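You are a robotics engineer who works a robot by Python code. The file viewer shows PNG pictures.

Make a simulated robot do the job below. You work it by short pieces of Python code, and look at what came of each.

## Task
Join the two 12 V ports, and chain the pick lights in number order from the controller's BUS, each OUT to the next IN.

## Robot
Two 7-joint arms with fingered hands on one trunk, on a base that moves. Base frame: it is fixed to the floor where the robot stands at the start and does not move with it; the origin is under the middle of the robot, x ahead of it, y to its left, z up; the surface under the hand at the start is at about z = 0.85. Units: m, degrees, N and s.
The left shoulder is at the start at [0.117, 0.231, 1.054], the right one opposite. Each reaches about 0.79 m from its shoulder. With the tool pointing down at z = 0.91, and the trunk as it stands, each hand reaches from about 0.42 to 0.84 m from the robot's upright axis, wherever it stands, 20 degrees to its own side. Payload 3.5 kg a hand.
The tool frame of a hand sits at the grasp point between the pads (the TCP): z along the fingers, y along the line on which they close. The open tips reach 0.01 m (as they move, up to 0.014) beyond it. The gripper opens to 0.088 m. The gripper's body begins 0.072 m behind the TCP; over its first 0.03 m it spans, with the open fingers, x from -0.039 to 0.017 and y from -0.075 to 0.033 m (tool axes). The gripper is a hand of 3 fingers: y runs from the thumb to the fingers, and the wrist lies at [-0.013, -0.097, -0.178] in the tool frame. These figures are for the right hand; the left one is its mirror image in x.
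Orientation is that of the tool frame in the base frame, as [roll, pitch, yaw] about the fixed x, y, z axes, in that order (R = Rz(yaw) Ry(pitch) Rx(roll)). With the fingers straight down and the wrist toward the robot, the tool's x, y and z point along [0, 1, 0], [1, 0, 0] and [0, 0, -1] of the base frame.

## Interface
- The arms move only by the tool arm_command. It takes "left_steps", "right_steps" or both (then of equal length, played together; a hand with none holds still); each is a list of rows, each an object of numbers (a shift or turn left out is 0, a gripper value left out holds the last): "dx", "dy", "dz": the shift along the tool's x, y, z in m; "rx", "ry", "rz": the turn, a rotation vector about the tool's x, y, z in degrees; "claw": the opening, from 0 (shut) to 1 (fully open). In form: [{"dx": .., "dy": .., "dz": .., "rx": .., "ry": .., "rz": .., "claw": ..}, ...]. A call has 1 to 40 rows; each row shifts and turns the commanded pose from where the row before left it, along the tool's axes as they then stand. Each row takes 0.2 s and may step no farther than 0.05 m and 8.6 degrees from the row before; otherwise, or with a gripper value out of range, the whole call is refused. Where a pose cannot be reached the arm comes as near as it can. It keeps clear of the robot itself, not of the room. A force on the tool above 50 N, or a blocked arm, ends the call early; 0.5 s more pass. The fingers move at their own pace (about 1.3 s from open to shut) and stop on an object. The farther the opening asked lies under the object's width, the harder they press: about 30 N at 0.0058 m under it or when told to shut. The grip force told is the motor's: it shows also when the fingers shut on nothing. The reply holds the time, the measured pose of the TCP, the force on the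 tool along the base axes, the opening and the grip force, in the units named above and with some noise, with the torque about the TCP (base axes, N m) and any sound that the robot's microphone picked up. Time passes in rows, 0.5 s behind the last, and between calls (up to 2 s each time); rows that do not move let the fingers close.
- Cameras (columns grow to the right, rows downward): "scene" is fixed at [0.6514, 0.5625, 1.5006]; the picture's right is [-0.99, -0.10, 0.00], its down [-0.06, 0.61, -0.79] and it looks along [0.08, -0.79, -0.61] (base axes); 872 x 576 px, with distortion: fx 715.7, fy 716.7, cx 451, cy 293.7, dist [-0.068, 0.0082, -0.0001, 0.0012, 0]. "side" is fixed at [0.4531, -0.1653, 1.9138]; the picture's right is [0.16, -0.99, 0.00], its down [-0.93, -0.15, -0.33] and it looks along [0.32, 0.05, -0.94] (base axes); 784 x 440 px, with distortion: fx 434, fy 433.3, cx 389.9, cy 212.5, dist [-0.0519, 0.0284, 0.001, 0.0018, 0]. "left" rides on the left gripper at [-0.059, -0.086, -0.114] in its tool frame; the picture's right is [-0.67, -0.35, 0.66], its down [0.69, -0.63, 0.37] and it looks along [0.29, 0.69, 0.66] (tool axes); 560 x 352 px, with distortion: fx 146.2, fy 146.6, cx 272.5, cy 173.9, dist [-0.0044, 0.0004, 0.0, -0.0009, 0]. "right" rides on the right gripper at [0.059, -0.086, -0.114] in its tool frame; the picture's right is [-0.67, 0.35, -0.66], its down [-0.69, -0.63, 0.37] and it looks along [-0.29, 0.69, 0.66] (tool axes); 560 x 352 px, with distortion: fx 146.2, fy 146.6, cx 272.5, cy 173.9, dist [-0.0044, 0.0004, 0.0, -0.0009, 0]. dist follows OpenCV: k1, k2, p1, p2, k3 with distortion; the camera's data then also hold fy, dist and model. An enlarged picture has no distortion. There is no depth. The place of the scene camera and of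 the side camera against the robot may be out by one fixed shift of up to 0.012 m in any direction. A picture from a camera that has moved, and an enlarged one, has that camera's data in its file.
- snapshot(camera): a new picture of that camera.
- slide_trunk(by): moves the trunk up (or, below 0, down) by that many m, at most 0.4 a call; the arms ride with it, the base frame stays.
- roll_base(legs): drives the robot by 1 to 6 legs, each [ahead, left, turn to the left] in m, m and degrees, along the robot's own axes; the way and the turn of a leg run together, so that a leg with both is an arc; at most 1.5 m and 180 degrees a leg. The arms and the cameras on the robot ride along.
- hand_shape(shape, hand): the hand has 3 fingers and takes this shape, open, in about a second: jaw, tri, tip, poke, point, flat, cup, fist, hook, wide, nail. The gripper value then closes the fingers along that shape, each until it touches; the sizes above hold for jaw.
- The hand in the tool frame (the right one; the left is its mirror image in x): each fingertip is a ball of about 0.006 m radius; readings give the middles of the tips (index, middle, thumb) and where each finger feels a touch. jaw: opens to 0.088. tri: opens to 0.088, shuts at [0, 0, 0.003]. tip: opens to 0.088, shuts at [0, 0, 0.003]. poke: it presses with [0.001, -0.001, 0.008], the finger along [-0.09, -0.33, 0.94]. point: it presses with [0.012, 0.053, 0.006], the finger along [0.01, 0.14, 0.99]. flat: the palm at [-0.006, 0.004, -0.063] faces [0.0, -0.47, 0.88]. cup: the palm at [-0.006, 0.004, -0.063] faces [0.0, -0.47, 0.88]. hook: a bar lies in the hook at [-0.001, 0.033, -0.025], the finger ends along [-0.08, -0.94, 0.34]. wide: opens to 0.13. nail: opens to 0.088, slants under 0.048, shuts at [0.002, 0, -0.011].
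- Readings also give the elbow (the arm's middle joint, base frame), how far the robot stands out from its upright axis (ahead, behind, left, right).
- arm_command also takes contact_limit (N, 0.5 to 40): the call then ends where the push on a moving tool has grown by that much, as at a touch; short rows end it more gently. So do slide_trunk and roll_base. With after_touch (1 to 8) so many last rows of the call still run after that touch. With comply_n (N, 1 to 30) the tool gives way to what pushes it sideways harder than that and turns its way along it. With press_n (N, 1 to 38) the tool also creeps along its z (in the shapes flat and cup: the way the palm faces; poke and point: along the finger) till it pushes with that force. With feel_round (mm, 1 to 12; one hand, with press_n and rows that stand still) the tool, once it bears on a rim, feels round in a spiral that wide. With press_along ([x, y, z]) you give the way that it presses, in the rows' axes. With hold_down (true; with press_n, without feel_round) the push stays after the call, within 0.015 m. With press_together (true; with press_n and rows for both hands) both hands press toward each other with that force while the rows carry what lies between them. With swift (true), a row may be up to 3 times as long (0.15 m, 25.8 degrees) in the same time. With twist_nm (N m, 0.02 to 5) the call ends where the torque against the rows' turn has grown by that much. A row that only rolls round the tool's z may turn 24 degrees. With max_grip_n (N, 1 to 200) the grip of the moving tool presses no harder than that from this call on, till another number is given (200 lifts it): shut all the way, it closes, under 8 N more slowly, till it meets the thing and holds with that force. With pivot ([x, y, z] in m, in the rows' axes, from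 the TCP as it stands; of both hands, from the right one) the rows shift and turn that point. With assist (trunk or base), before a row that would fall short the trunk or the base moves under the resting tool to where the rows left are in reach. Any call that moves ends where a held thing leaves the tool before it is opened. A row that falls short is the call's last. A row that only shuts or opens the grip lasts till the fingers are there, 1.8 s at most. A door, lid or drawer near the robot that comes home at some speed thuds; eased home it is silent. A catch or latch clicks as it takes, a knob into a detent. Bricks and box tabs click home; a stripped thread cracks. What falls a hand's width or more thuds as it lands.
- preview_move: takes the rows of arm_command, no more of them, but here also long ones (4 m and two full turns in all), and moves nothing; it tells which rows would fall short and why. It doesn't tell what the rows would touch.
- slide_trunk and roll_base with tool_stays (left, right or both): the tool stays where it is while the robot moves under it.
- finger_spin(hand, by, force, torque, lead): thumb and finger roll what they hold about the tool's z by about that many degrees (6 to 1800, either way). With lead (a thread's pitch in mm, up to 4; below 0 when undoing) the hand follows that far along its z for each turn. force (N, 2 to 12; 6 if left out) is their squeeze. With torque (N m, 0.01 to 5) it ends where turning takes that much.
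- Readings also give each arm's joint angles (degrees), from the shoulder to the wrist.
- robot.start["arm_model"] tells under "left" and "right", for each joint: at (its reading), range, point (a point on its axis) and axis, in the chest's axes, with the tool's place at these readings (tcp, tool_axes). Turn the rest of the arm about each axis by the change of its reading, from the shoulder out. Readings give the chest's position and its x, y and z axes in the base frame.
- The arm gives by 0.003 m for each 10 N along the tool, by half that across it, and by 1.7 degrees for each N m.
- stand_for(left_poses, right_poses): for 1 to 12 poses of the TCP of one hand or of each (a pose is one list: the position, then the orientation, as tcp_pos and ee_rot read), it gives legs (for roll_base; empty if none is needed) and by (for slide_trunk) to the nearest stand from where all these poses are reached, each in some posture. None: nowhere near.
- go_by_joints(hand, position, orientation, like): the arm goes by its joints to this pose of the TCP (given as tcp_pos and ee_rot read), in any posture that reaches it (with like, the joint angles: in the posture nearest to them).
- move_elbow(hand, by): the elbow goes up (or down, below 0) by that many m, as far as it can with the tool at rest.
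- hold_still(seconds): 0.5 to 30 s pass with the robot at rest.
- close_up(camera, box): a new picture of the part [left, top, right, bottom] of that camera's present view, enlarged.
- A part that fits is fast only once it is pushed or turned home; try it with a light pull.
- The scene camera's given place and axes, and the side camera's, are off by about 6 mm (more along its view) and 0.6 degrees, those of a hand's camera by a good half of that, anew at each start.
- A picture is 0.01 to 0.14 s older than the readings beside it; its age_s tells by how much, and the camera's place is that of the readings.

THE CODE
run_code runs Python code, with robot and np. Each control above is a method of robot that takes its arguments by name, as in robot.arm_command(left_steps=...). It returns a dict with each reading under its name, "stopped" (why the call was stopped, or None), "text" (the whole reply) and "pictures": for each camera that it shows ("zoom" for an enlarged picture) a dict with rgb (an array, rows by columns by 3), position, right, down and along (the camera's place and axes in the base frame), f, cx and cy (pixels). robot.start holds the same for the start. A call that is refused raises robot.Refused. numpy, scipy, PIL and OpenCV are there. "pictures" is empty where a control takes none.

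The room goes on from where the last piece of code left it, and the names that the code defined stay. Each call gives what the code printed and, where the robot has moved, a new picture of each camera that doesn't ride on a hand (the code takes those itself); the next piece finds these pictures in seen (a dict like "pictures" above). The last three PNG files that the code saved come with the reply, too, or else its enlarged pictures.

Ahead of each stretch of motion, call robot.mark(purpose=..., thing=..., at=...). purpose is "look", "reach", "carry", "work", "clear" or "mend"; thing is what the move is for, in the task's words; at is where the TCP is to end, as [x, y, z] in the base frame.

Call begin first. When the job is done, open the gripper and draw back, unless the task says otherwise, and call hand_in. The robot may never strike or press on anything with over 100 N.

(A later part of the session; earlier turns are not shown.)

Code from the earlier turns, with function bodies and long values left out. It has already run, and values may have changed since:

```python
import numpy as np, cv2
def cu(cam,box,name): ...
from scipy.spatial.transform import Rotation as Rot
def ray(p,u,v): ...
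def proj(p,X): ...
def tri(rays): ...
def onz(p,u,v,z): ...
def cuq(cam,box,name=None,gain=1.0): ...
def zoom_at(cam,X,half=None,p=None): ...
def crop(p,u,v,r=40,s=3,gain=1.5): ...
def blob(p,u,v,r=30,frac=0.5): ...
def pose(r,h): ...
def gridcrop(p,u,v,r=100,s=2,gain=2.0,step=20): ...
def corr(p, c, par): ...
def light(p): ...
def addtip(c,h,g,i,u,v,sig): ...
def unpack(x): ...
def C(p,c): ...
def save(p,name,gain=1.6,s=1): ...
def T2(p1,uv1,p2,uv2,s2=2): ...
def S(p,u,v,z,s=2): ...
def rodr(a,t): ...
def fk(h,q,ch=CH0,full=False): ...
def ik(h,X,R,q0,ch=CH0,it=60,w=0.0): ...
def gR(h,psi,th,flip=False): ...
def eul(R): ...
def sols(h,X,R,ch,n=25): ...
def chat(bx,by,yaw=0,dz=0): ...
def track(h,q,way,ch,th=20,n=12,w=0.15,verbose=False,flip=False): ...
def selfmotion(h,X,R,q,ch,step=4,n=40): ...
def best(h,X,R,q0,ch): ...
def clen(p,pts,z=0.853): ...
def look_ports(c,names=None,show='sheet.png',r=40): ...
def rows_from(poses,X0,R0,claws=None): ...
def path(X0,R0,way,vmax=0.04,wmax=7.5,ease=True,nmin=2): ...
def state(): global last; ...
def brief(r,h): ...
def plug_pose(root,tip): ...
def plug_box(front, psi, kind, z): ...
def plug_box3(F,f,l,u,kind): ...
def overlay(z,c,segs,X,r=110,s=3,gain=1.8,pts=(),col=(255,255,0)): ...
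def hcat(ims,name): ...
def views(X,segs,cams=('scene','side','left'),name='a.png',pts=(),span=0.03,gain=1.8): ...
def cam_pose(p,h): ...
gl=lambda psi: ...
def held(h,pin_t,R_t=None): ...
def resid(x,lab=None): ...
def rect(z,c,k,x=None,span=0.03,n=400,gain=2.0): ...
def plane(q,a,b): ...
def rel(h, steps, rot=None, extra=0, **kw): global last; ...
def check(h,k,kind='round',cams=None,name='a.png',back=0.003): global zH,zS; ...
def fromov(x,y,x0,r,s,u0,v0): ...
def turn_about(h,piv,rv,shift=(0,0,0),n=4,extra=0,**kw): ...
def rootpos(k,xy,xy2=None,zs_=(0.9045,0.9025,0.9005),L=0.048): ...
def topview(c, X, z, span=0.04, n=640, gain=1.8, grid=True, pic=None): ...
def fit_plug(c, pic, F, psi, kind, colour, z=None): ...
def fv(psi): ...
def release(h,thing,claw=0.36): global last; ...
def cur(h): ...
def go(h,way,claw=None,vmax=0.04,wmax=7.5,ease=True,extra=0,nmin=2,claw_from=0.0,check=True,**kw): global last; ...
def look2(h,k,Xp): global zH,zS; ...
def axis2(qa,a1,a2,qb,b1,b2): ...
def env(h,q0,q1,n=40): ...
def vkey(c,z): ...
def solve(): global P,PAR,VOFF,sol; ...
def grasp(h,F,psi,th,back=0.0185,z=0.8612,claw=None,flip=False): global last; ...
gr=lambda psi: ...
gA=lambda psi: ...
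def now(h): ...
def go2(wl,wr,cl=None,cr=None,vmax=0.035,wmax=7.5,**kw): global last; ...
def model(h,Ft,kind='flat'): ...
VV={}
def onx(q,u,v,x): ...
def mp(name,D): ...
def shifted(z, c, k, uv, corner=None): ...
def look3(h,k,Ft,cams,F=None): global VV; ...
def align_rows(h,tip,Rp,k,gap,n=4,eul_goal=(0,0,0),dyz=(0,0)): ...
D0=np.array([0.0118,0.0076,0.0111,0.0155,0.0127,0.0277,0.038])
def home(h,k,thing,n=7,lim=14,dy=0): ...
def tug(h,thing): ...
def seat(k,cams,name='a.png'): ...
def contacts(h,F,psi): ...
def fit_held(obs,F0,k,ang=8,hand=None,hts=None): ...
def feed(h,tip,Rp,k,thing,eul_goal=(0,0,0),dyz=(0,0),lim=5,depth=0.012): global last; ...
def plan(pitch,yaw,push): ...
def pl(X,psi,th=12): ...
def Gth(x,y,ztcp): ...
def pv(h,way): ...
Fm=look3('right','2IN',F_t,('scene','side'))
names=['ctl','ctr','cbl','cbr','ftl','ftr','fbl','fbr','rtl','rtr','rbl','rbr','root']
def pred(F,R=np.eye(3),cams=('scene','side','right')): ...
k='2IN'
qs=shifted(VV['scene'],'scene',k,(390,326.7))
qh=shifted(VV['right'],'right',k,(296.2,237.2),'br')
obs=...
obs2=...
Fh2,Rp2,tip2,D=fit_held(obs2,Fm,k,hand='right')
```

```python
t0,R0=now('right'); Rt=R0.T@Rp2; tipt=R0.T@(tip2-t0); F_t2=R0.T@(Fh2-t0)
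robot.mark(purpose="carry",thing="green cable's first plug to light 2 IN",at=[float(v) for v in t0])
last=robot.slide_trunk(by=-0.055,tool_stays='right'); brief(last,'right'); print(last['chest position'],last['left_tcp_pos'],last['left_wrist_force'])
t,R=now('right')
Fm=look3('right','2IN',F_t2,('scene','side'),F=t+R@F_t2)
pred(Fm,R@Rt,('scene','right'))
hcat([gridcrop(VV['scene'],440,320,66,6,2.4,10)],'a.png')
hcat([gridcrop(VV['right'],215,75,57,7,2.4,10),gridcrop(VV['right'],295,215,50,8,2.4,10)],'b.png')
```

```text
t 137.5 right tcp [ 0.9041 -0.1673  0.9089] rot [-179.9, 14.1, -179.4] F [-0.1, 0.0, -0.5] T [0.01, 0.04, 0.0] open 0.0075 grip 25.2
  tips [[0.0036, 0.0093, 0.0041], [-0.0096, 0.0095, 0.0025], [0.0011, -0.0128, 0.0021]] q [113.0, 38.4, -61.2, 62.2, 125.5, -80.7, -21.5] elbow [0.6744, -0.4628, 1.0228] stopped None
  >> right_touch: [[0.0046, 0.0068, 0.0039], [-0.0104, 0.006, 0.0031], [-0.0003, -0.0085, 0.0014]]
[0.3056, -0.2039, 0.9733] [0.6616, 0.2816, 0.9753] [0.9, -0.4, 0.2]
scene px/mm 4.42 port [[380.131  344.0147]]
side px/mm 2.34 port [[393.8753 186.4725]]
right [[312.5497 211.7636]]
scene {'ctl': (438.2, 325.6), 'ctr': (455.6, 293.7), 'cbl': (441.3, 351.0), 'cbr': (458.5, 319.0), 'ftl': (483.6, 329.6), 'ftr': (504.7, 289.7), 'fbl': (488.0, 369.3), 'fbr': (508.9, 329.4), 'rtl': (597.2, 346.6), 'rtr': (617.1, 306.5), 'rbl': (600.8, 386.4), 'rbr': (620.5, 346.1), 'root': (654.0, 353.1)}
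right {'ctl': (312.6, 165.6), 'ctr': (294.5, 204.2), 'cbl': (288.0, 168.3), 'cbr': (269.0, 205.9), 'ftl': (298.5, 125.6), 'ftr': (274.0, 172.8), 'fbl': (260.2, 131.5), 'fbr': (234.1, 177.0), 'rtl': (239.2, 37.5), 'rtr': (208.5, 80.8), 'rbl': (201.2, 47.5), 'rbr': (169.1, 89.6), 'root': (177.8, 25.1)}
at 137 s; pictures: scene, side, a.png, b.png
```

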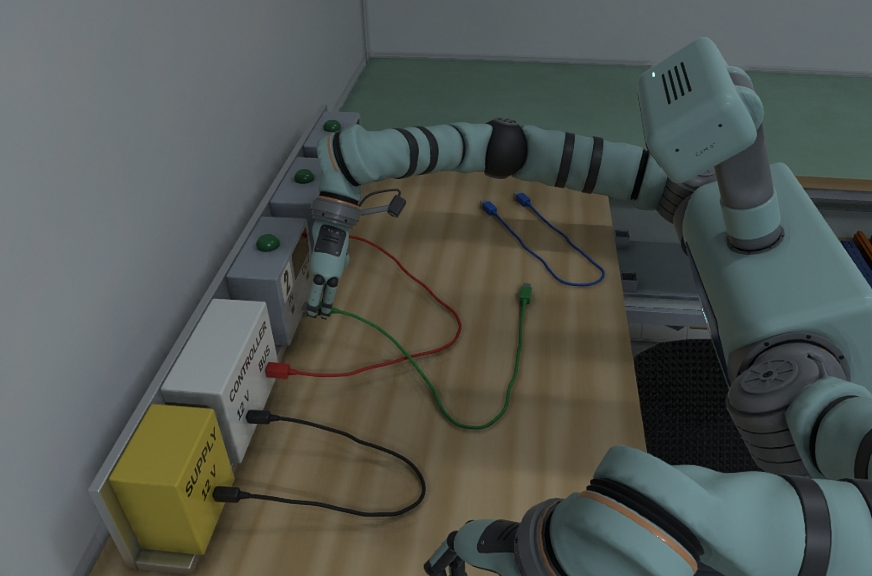

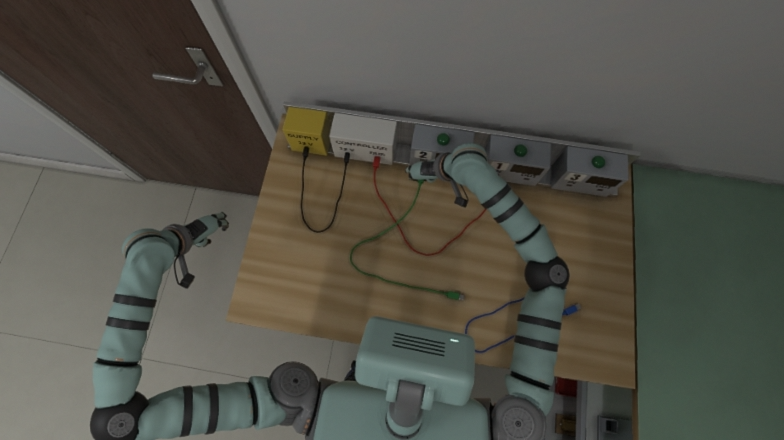

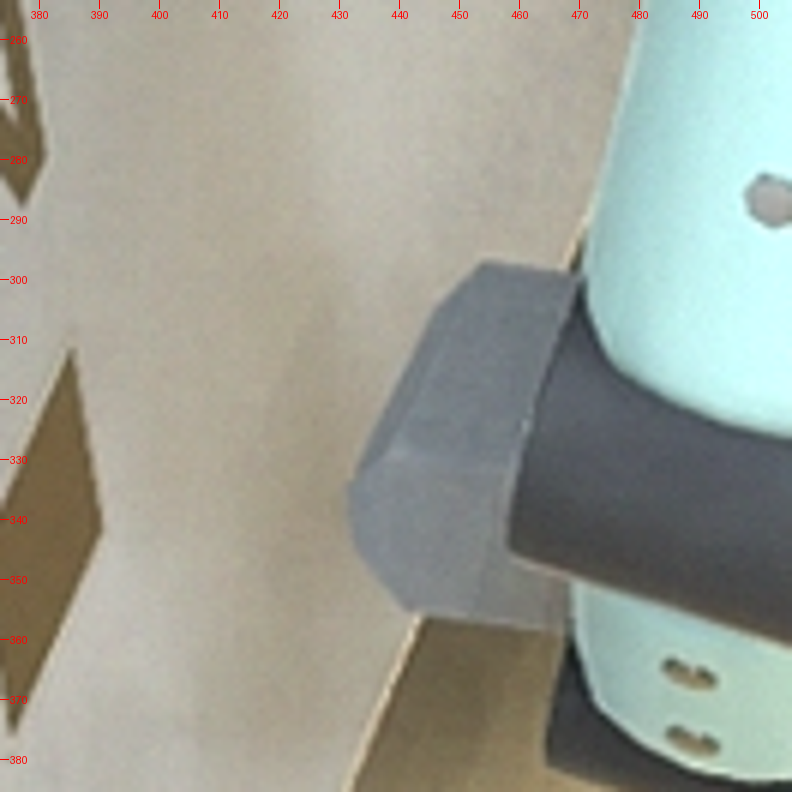

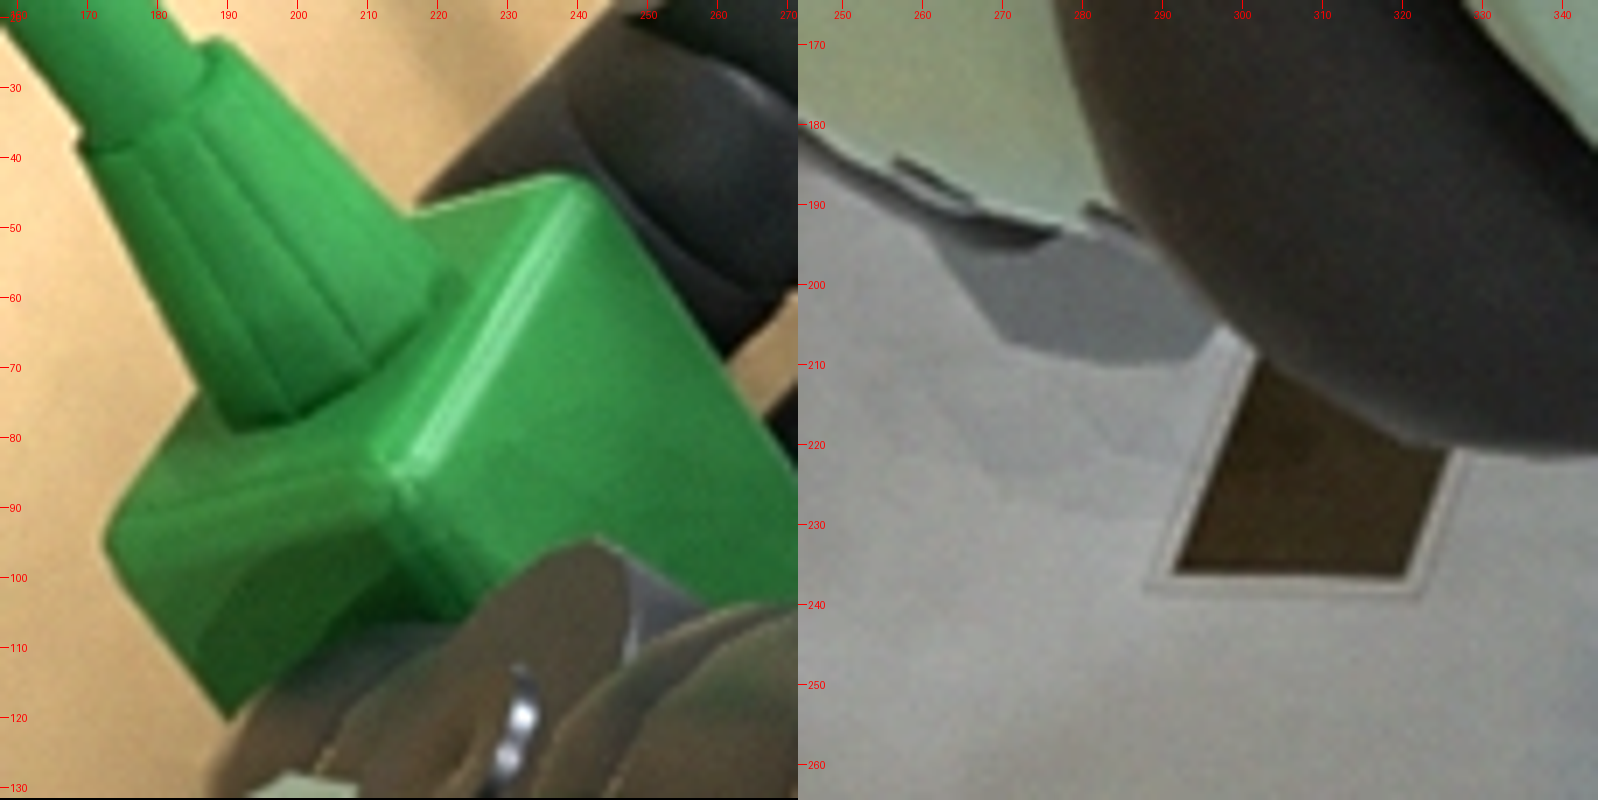

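```python
qs=shifted(VV['scene'],'scene',k,(380.3,344.5)); qh=shifted(VV['right'],'right',k,(291.2,236.2),'br')
obs=[(qs,.0003,dict(ctl=(438.5,329.5),ctr=(454,297),cbl=(441,355))),
     (qh,.0005,dict(rtl=(240.7,42.6),rtr=(212.5,85.5),rbr=(172,95),root=(178.3,30.7),cbr=(270.3,207),ctr=(297.5,203)))]
Fh,Rp,tip,D=fit_held(obs,Fm,k,hand='right')
Fh3,Rp3,tip3,D=fit_held(obs,Fm,k)
Rp=(Rot.from_matrix([Rp,Rp3]).mean()).as_matrix(); tip=(tip+tip3)/2
feed('right',tip,Rp,k,"green cable's first plug into light 2 IN")
seat(k,('scene','side','right'))
```

```text
scene shift mm [ 0.  -0.1  0.1]
right shift mm [-0.6  0.3 -0.4]
roll,pitch(down),yaw [-2.1 -2.8 -3.4] +- [2.  0.9 0.9] port - tip end mm [14.   3.4 -4. ] +- [0.3 0.3 0.3] chi2 5.6 17
[-0.5  0.3  0.1  0.1  0.1 -0.  -0.3 -0.6 -0.5 -0.2 -0.3 -0.3 -0.  -0.4  0.5 -0.1 -0.1  0.7  0.9 -1.3]
tips in plug frame [[-20.1, 11.6, -0.6], [-7.5, 12.5, 3.6], [-16.5, -10.4, 1.0]]
roll,pitch(down),yaw [-1.6 -2.1 -2.7] +- [2. 1. 1.] port - tip end mm [14.1  3.4 -4. ] +- [0.3 0.3 0.3] chi2 2.3 15
[-0.3  0.1 -0.1  0.1  0.5 -0.  -0.1 -0.5 -0.3  0.2 -0.2 -0.1  0.1 -0.2  0.6 -0.2 -0.1  0.8]
t 140.2 right tcp [ 0.9259 -0.164   0.9067] rot [178.1, 11.6, -176.7] F [-0.7, -0.7, -0.7] T [0.0, -0.01, -0.02] open 0.0072 grip 24.9
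  tips [[0.0055, 0.01, 0.0037], [-0.0096, 0.0095, 0.0025], [0.0011, -0.0128, 0.0021]] q [113.6, 32.0, -57.9, 46.6, 131.4, -86.6, -31.2] elbow [0.6771, -0.4312, 1.0123] stopped stopped in row 11 (right hand): the force on the tool changed by as much as was asked; the commanded pose now lies on the row's line, as far along as the tool got
  >> right_touch: [[0.0057, 0.0074, 0.0037], [-0.0087, 0.0063, 0.0029], [0.0002, -0.0089, 0.0025]]
  >> right joints allow a turn about the tool's z of: [150.0, -10.0]
  >> stopped in row 11 (right hand): the force on the tool changed by as much as was asked; the commanded pose now lies on the row's line, as far along as the tool got
moved [ 0.0211  0.0031 -0.0028] depth by the hand 0.006995913069407611
at 140 s; pictures: scene, side, a.png
```

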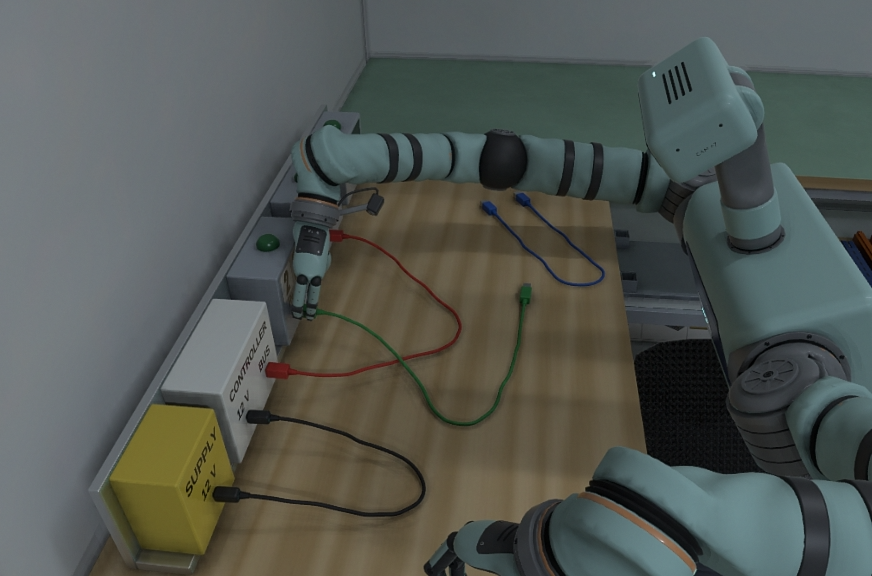

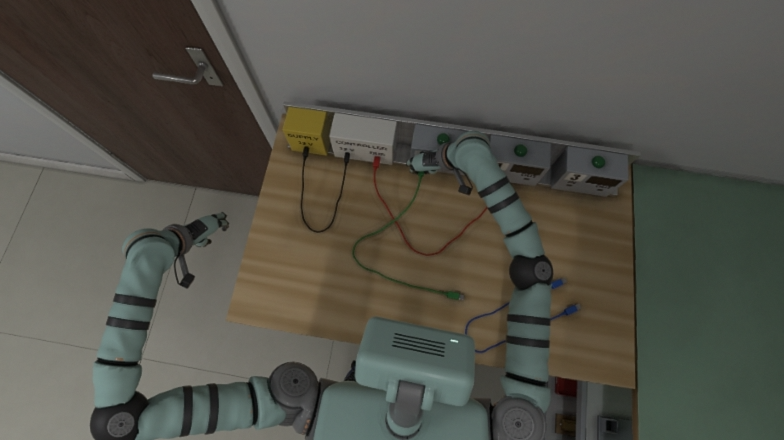

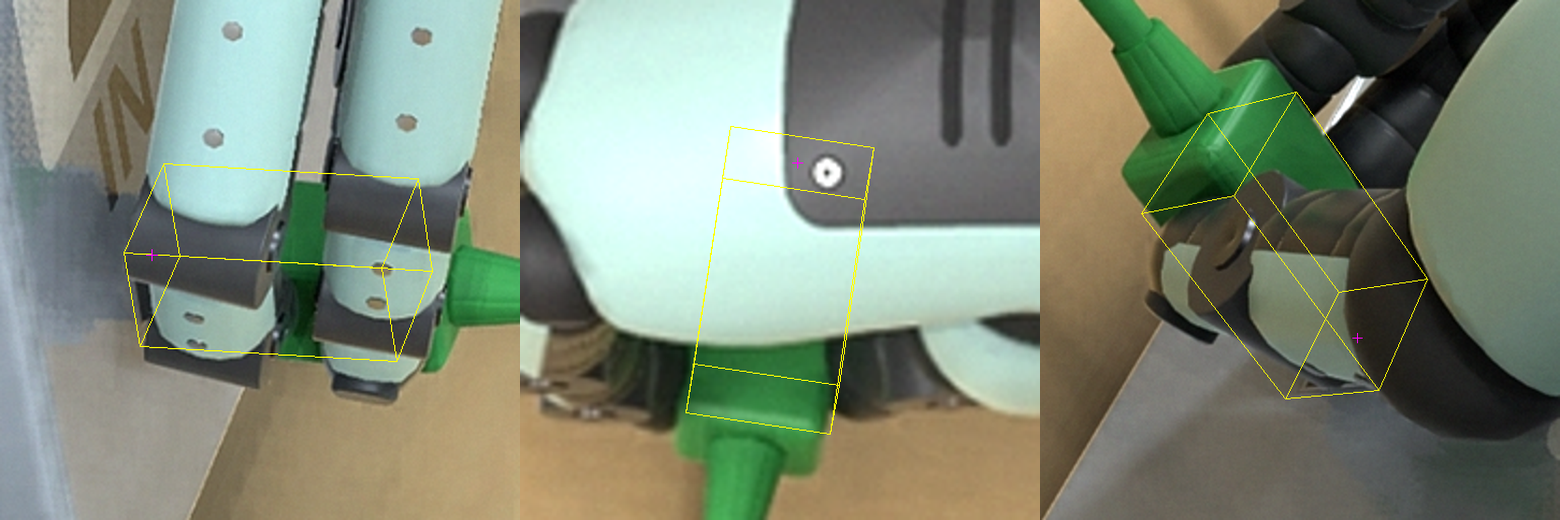

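```python
t,R=pose(last,'right'); v=R.T@[0.002,0,0]
print(robot.preview_move(right_steps=[dict(dx=float(v[0]),dy=float(v[1]),dz=float(v[2]))]*8)['text'][:300])
ok=home('right',k,"green plug",n=7,lim=25); print(ok)
seat(k,('scene','side','right'))
```

```text
every row is in reach
right fingertips at the last pose, as now bent (base frame): [[0.937, -0.155, 0.901], [0.952, -0.156, 0.905], [0.942, -0.178, 0.903]]
t 142.2 right tcp [ 0.9361 -0.1649  0.906 ] rot [177.9, 11.5, -176.7] F [-17.5, -4.7, 2.2] T [-0.01, 0.08, 0.06] open 0.008 grip 25.1
  tips [[0.0057, 0.009, 0.0044], [-0.009, 0.0085, 0.003], [0.0039, -0.0129, 0.0014]] q [115.3, 27.6, -56.9, 36.2, 132.7, -89.4, -35.8] elbow [0.6751, -0.4073, 1.0127] stopped None
  >> right_touch: [[0.0055, 0.0057, 0.0043], [-0.0089, 0.0064, 0.0031], [0.0036, -0.01, 0.0019]]
  >> right joints allow a turn about the tool's z of: [150.0, 0.0]
  >> heard: snap
moved [ 0.0104 -0.0005  0.0004]
True
at 142 s; pictures: scene, side, a.png
```

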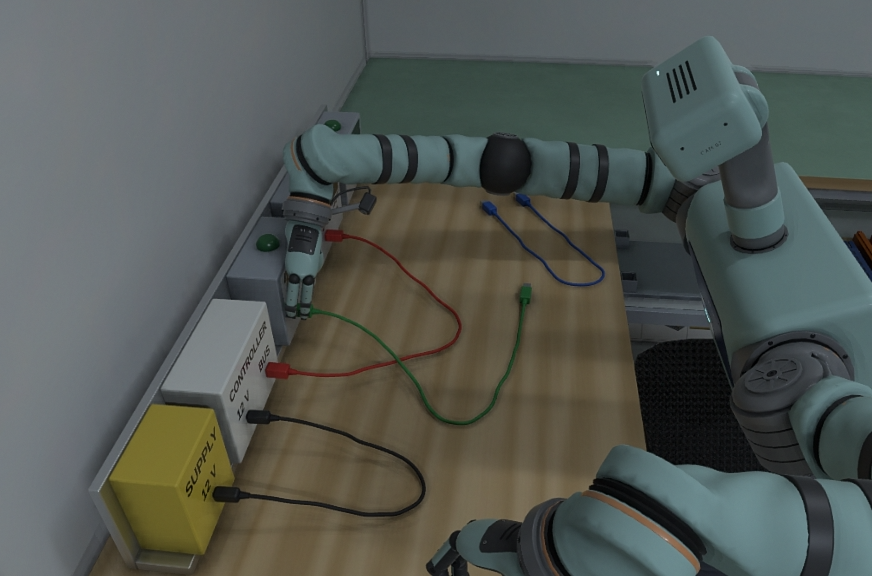

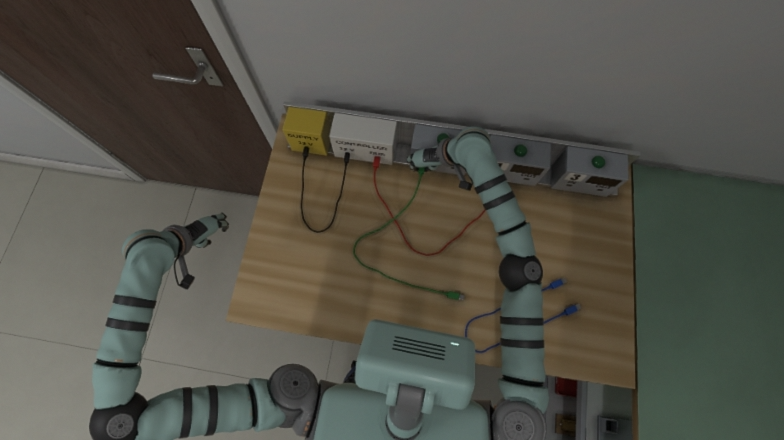

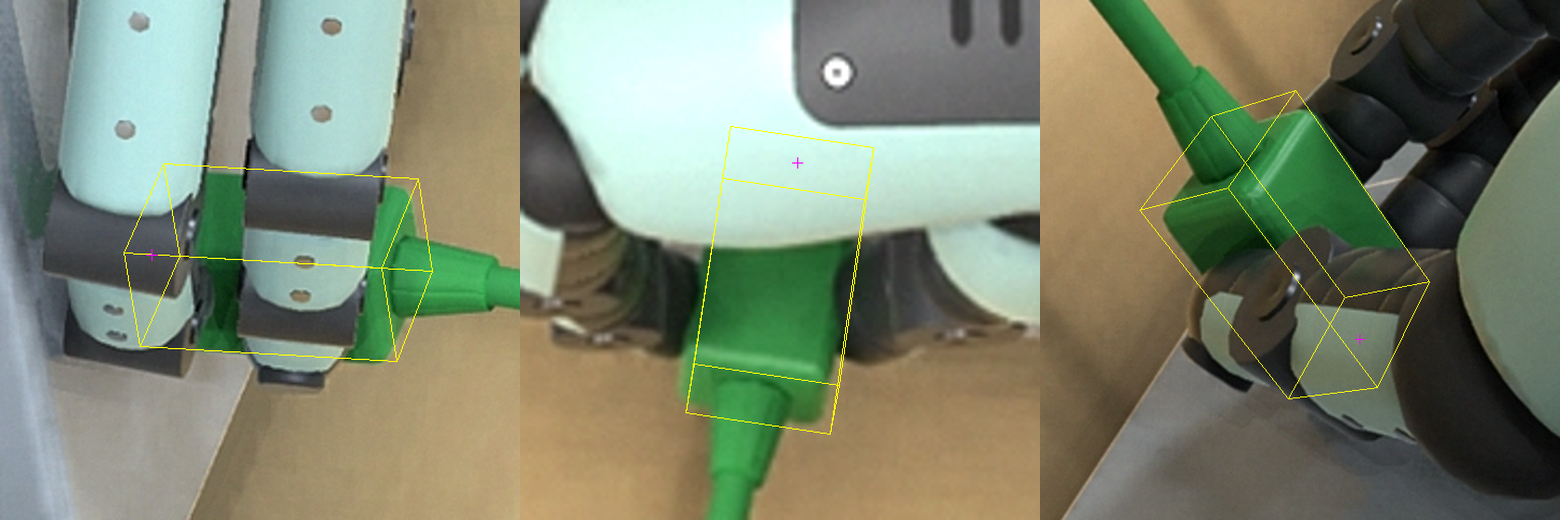

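```python
tug('right',"green plug in light 2 IN")
if last['right_wrist_force'][0]>1.0:
    release('right',"green plug in light 2 IN")
    im,pic,raw=topview('scene',np.array([0.627,-0.298,0.8565]),0.8629,0.04,640)
    F,psi=fit_plug('scene',pic,np.array([0.626,-0.311,0]),-93,'flat','green'); print(F,psi)
    im2,pic2,raw=topview('side',np.array([0.627,-0.298,0.8565]),0.8629,0.04,640)
    print(fit_plug('side',pic2,F,psi,'flat','green'))
    hcat([im,im2],'a.png')
    hcat([topview(c,np.array([0.67,-0.54,0.8565]),0.8629,0.08,640)[0] for c in('scene','side')],'b.png')
```

```text
t 143.3 right tcp [ 0.9334 -0.1647  0.9063] rot [178.0, 11.8, -176.7] F [4.1, 0.1, 1.4] T [0.03, -0.03, -0.03] open 0.0081 grip 25.3
  tips [[0.0057, 0.009, 0.0044], [-0.009, 0.0085, 0.003], [0.0019, -0.0129, 0.0017]] q [114.2, 30.4, -57.1, 42.7, 131.5, -87.8, -33.0] elbow [0.676, -0.4255, 1.0115] stopped None
  >> left_mean force: [0.18, -0.2, 0.2]
  >> right_mean force: [2.57, -0.18, 2.26]
  >> right_touch: [[0.0067, 0.0058, 0.0038], [-0.0094, 0.0056, 0.0032], [0.0016, -0.0101, 0.0023]]
  >> right joints allow a turn about the tool's z of: [150.0, -10.0]
t 145.9 right tcp [ 0.9333 -0.1647  0.9067] rot [178.0, 11.7, -176.7] F [-0.5, 0.0, -0.2] T [0.01, 0.02, -0.02] open 0.0318 grip 0.1
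  tips [[0.0057, 0.022, 0.0028], [-0.0103, 0.0221, 0.003], [0.0009, -0.0234, 0.003]] q [114.3, 30.2, -57.0, 42.1, 131.7, -88.1, -33.1] elbow [0.6781, -0.4225, 1.0107] stopped None
  >> left_mean force: [0.08, -0.01, 0.02]
  >> right_mean force: [0.33, 0.18, 0.16]
  >> right joints allow a turn about the tool's z of: [150.0, -10.0]
[ 0.6282 -0.3036  0.8565] -94.2191499730898
(array([ 0.6284, -0.3034,  0.8565]), np.float64(-93.75543553119863))
at 146 s; pictures: scene, side, a.png, b.png
```

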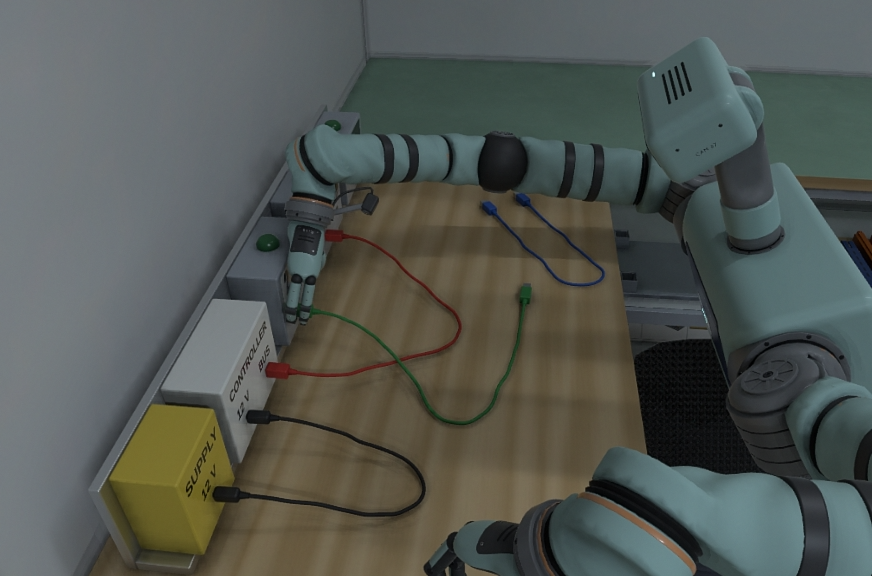

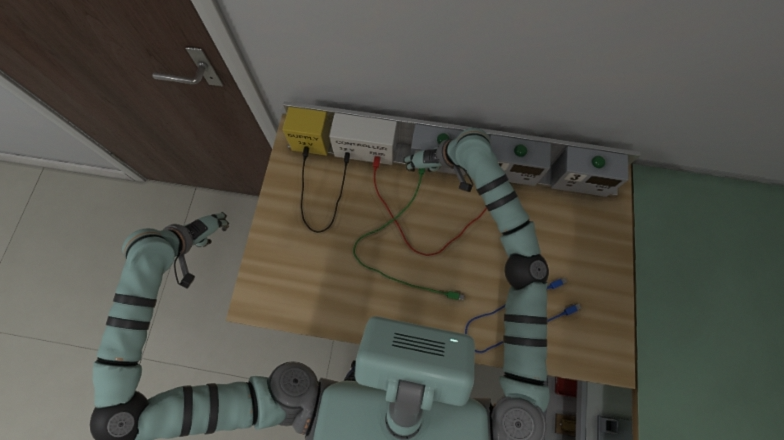

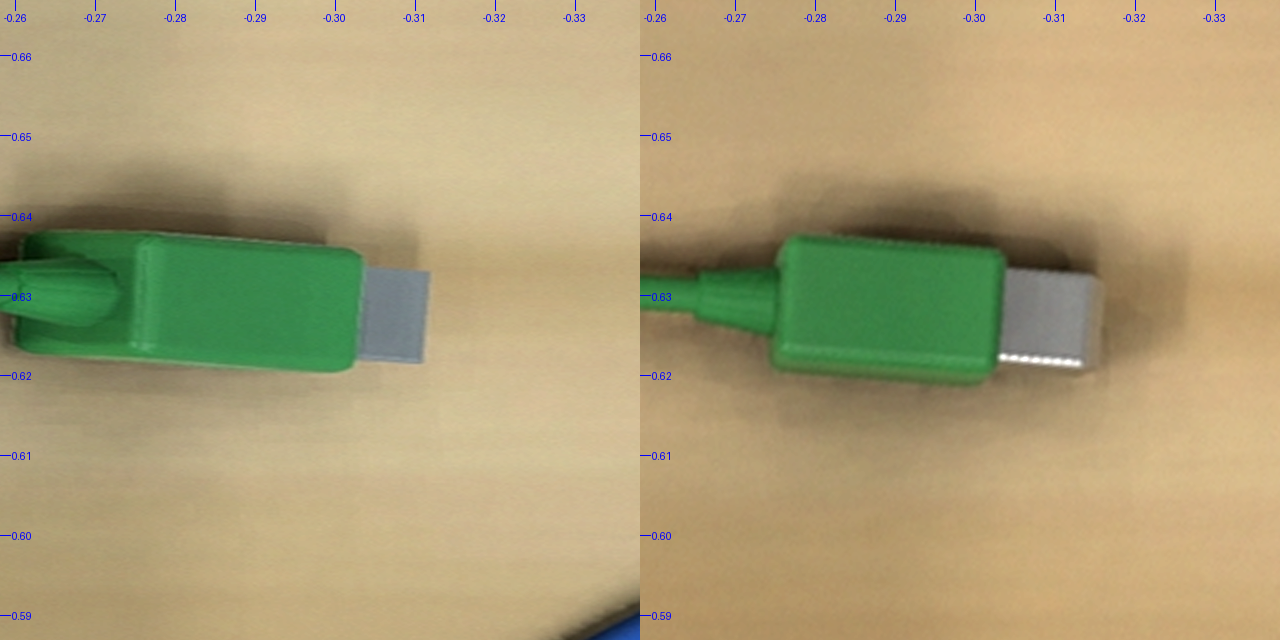

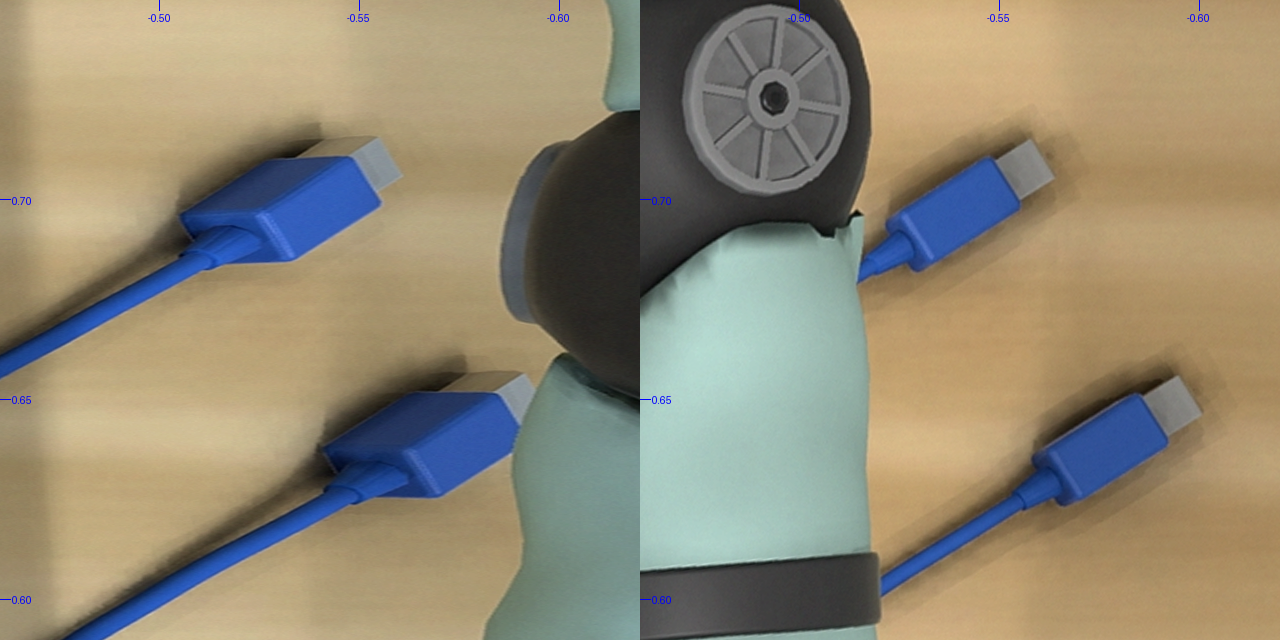

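```python
F=np.array([0.6283,-0.3035,0.8565]); psi=-94.0; TA=13
t,R=now('right')
G=F-0.018*fv(psi); G[2]=0.8612
way=[(t+[-0.014,0,0.035],R),(np.array([0.78,-0.215,0.955]),gr(-42)),(G+[0.015,0.005,0.05],gr(psi+6)),(G+[0,0,0.025],gr(psi))]
pv('right',way+[(G,gr(psi))])
am=robot.start['arm_model']['right']; print([j['range'] for j in am['joints']] if 'joints' in am else am)
```

```text
every row is in reach
right fingertips at the last pose, as now bent (base frame): [[0.65, -0.284, 0.856], [0.649, -0.299, 0.859], [0.605, -0.285, 0.857]]
{'at': [132.84, 93.8, -69.43, 107.97, -119.48, 115.39, -172.46], 'range': [[-66.0, 170.0], [-23.0, 147.0], [-147.0, 147.0], [2.0, 144.0], [-164.0, 164.0], [-164.0, 164.0], [-172.0, 172.0]], 'point': [[0.0356, -0.1726, 0.0004], [0.0501, -0.2301, 0.0324], [0.0653, -0.3098, 0.0721], [0.113, -0.4824, 0.187], [0.1537, -0.437, 0.261], [0.2224, -0.2978, 0.3781], [0.2667, -0.2978, 0.3455]], 'axis': [[-0.0013, -0.9552, 0.2959], [0.6827, -0.2171, -0.6977], [0.168, -0.8827, 0.439], [-0.889, 0.0567, 0.4544], [0.3534, 0.7161, 0.602], [0.3361, 0.8584, -0.3875], [0.8061, 0.0, -0.5917]], 'slides': [False, False, False, False, False, False, False], 'tcp': [0.3663, -0.2851, 0.2356], 'tool_axes': [[0.0002, 1.0, 0.0001], [0.9577, -0.0002, 0.2877], [0.2877, 0.0001, -0.9577]]}
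at 146 s; pictures: scene, side
```

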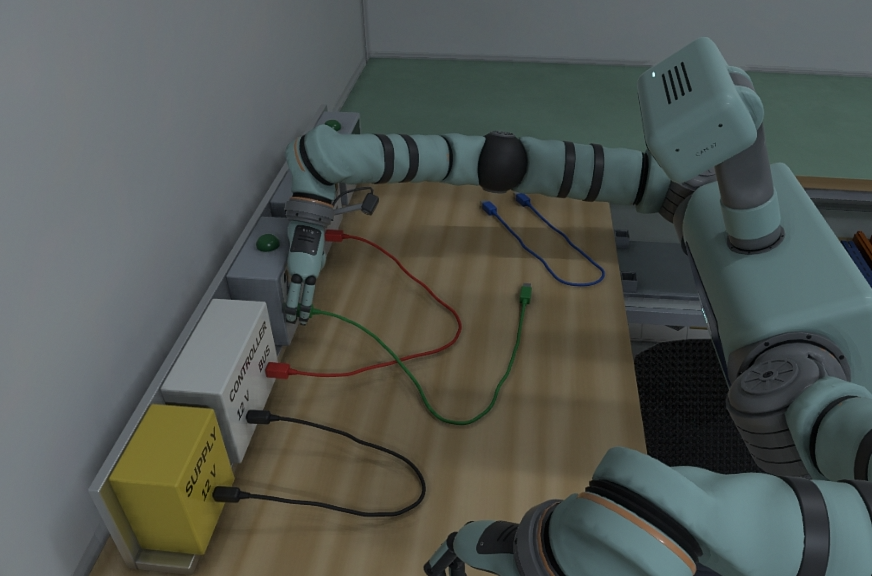

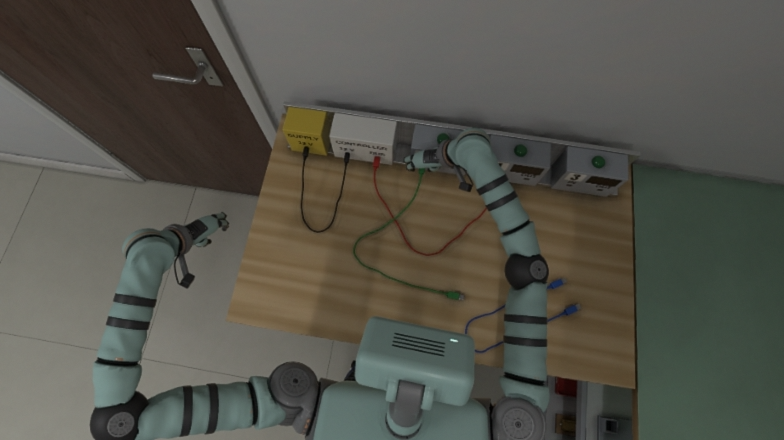

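```python
def pvl(h,way,vmax=0.15,wmax=25):
    X0,R0=pose(last,h); ps=[];Xp,Rp_=X0,R0
    for X,R_ in way:
        ps+=path(Xp,Rp_,[(X,R_)],vmax,wmax,False,1); Xp,Rp_=np.array(X),R_
    print(len(ps),robot.preview_move(**{h+'_steps':rows_from(ps,X0,R0)})['text'][:600])
Ftn=gr(0).T@np.array([0.018,0,-0.0047])
seatG=lambda k,dx=0.012,yaw=0:(P[k]-gr(yaw)@Ftn+[dx,0,0],gr(yaw))
B1=np.array([0.7045,-0.5515,0.8565]); B2=np.array([0.6455,-0.589,0.8565])
for nm,B in (('b1',B1),('b2',B2)):
    im,pic,raw=topview('side',B,0.8629,0.04,640); print(nm,fit_plug('side',pic,B,-58,'flat','blue'))
    im,pic,raw=topview('scene',B,0.8629,0.04,640); print(nm,fit_plug('scene',pic,B,-58,'flat','blue'))
Gp=lambda B,ps:(np.r_[(B-0.018*fv(ps))[:2],0.8612],gr(ps))
up=lambda w,dz=0.04:(w[0]+[0,0,dz],w[1])
pvl('right',way+[(G,gr(psi)),up((G,gr(psi))),seatG('1OUT',-0.04),seatG('1OUT',0.012,4)])
pvl('right',[(t+[-0.014,0,0.035],R),seatG('1OUT',-0.04),up(Gp(B1,-58)),Gp(B1,-58),up(Gp(B1,-58)),seatG('2OUT',-0.04),seatG('2OUT',0.012,4)])
pvl('right',[(t+[-0.014,0,0.035],R),seatG('2OUT',-0.04),up(Gp(B2,-58)),Gp(B2,-58),up(Gp(B2,-58)),seatG('3IN',-0.04),seatG('3IN',0.012,4)])
```

```text
b1 (array([ 0.7052, -0.5521,  0.8565]), np.float64(-57.83241010152673))
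b1 (array([ 0.7051, -0.5525,  0.8565]), np.float64(-58.46710075282638))
b2 (array([ 0.6459, -0.5893,  0.8565]), np.float64(-57.54820592867634))
b2 (array([ 0.6458, -0.5893,  0.8565]), np.float64(-58.4198122538626))
13 every row is in reach
right fingertips at the last pose, as now bent (base frame): [[0.935, -0.418, 0.901], [0.95, -0.417, 0.905], [0.943, -0.462, 0.902]]
12 every row is in reach
right fingertips at the last pose, as now bent (base frame): [[0.934, -0.228, 0.902], [0.949, -0.227, 0.905], [0.941, -0.272, 0.903]]
11 every row is in reach
right fingertips at the last pose, as now bent (base frame): [[0.936, -0.528, 0.902], [0.951, -0.526, 0.905], [0.943, -0.572, 0.902]]
at 146 s; pictures: scene, side, 742_zoom.png, 744_zoom.png, 746_zoom.png
```

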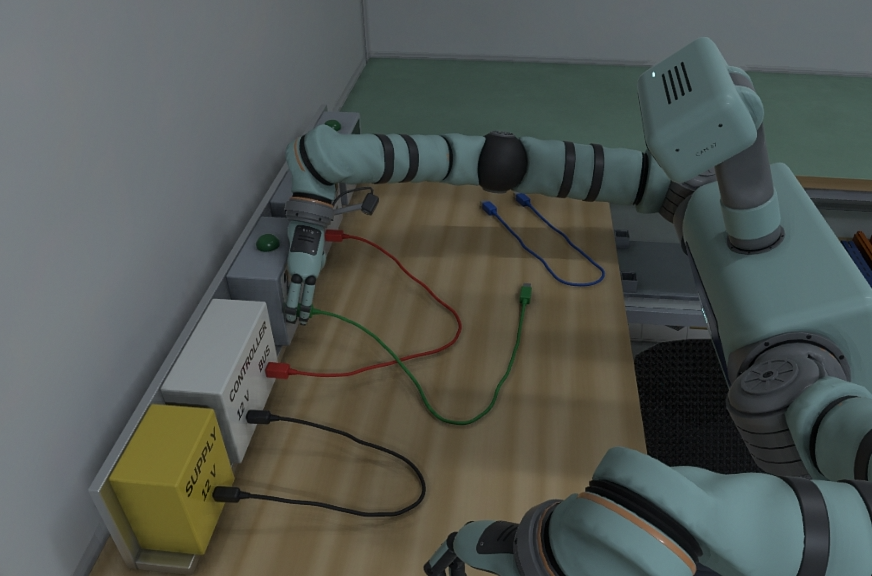

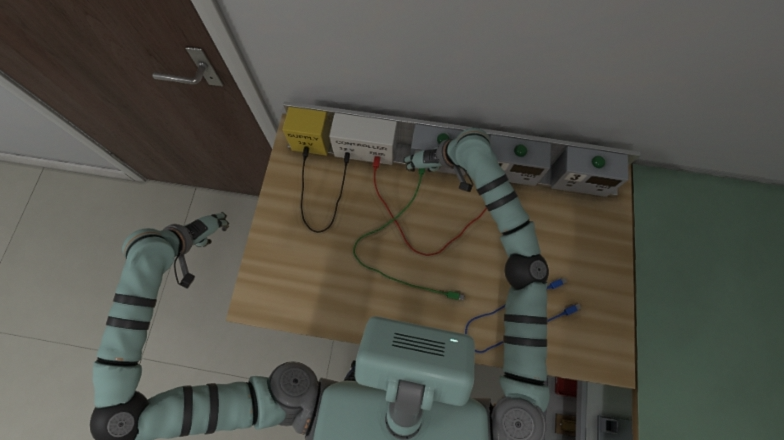

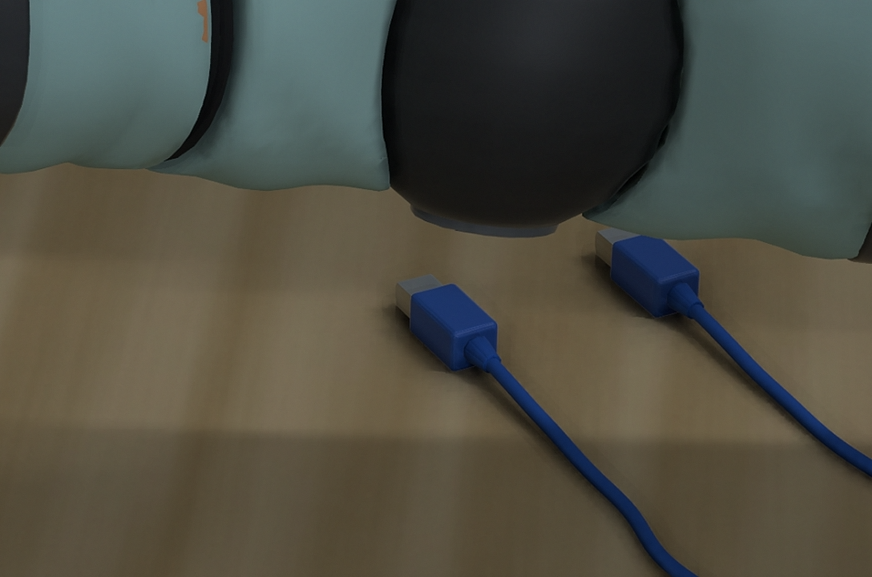

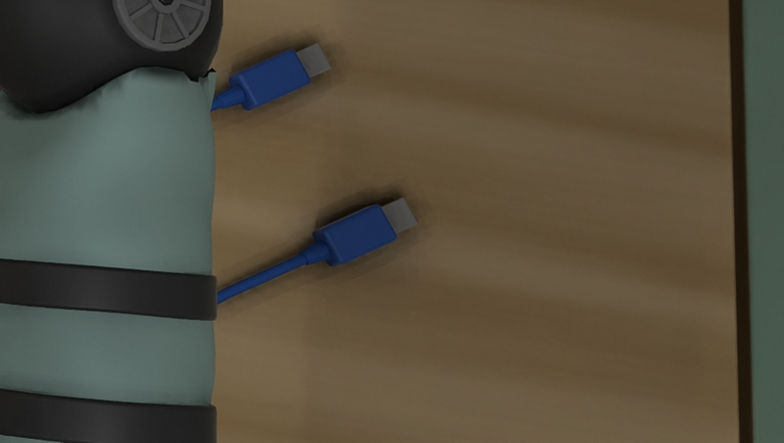

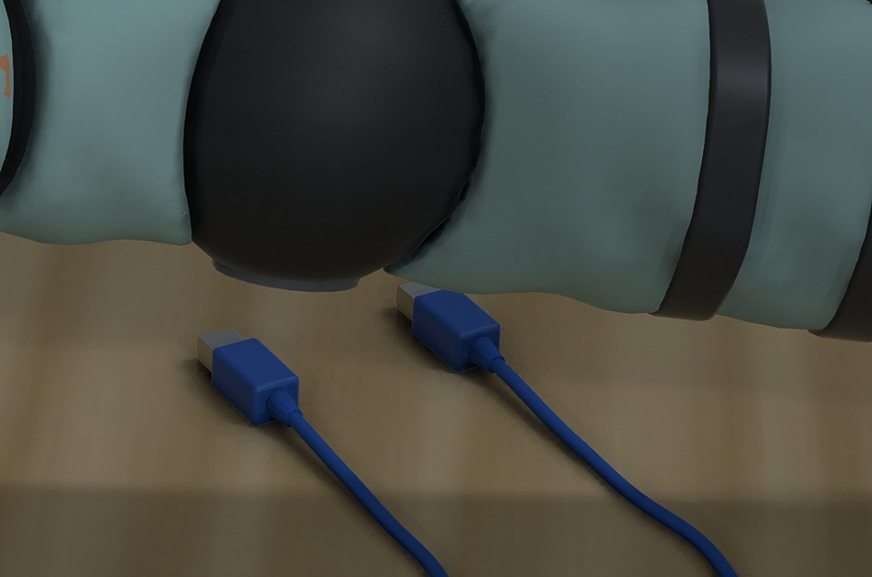

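```python
robot.mark(purpose="reach",thing="green cable's second plug",at=[float(v) for v in G])
r=go('right',way,claw=0.33,claw_from=0.3,vmax=0.035,wmax=7.5)
im,pic,raw=topview('scene',F-0.012*fv(psi),0.8629,0.04,640)
im2,pic2,raw=topview('right',F-0.012*fv(psi),0.8629,0.04,640)
print(fit_plug('scene',pic,F,psi,'flat','green'),fit_plug('right',pic2,F,psi,'flat','green'))
hcat([im,im2],'a.png'); seat('2IN',('scene','side'),'b.png'); print(last['chest position'])
```

```text
16 rows; aim [ 0.6296 -0.2855  0.8862] [180.  13.  86.]
t 149.7 right tcp [ 0.6272 -0.2871  0.8859] rot [-180.0, 13.2, 86.2] F [0.1, 0.4, -0.6] T [0.01, 0.03, 0.04] open 0.031 grip 0.0
  tips [[0.0045, 0.0212, 0.0034], [-0.0106, 0.0216, 0.0028], [-0.0002, -0.0212, 0.0018]] q [157.2, 53.4, -102.2, 141.4, 124.1, -102.1, 147.9] elbow [0.5727, -0.5007, 1.2042] stopped None
  >> right joints allow a turn about the tool's z of: [30.0, -130.0]
(array([ 0.6282, -0.3037,  0.8565]), np.float64(-94.13374822271689)) (array([ 0.628 , -0.3027,  0.8565]), np.float64(-94.42247063304342))
[0.3068, -0.2053, 0.9734]
at 150 s; pictures: scene, side, a.png, b.png
```

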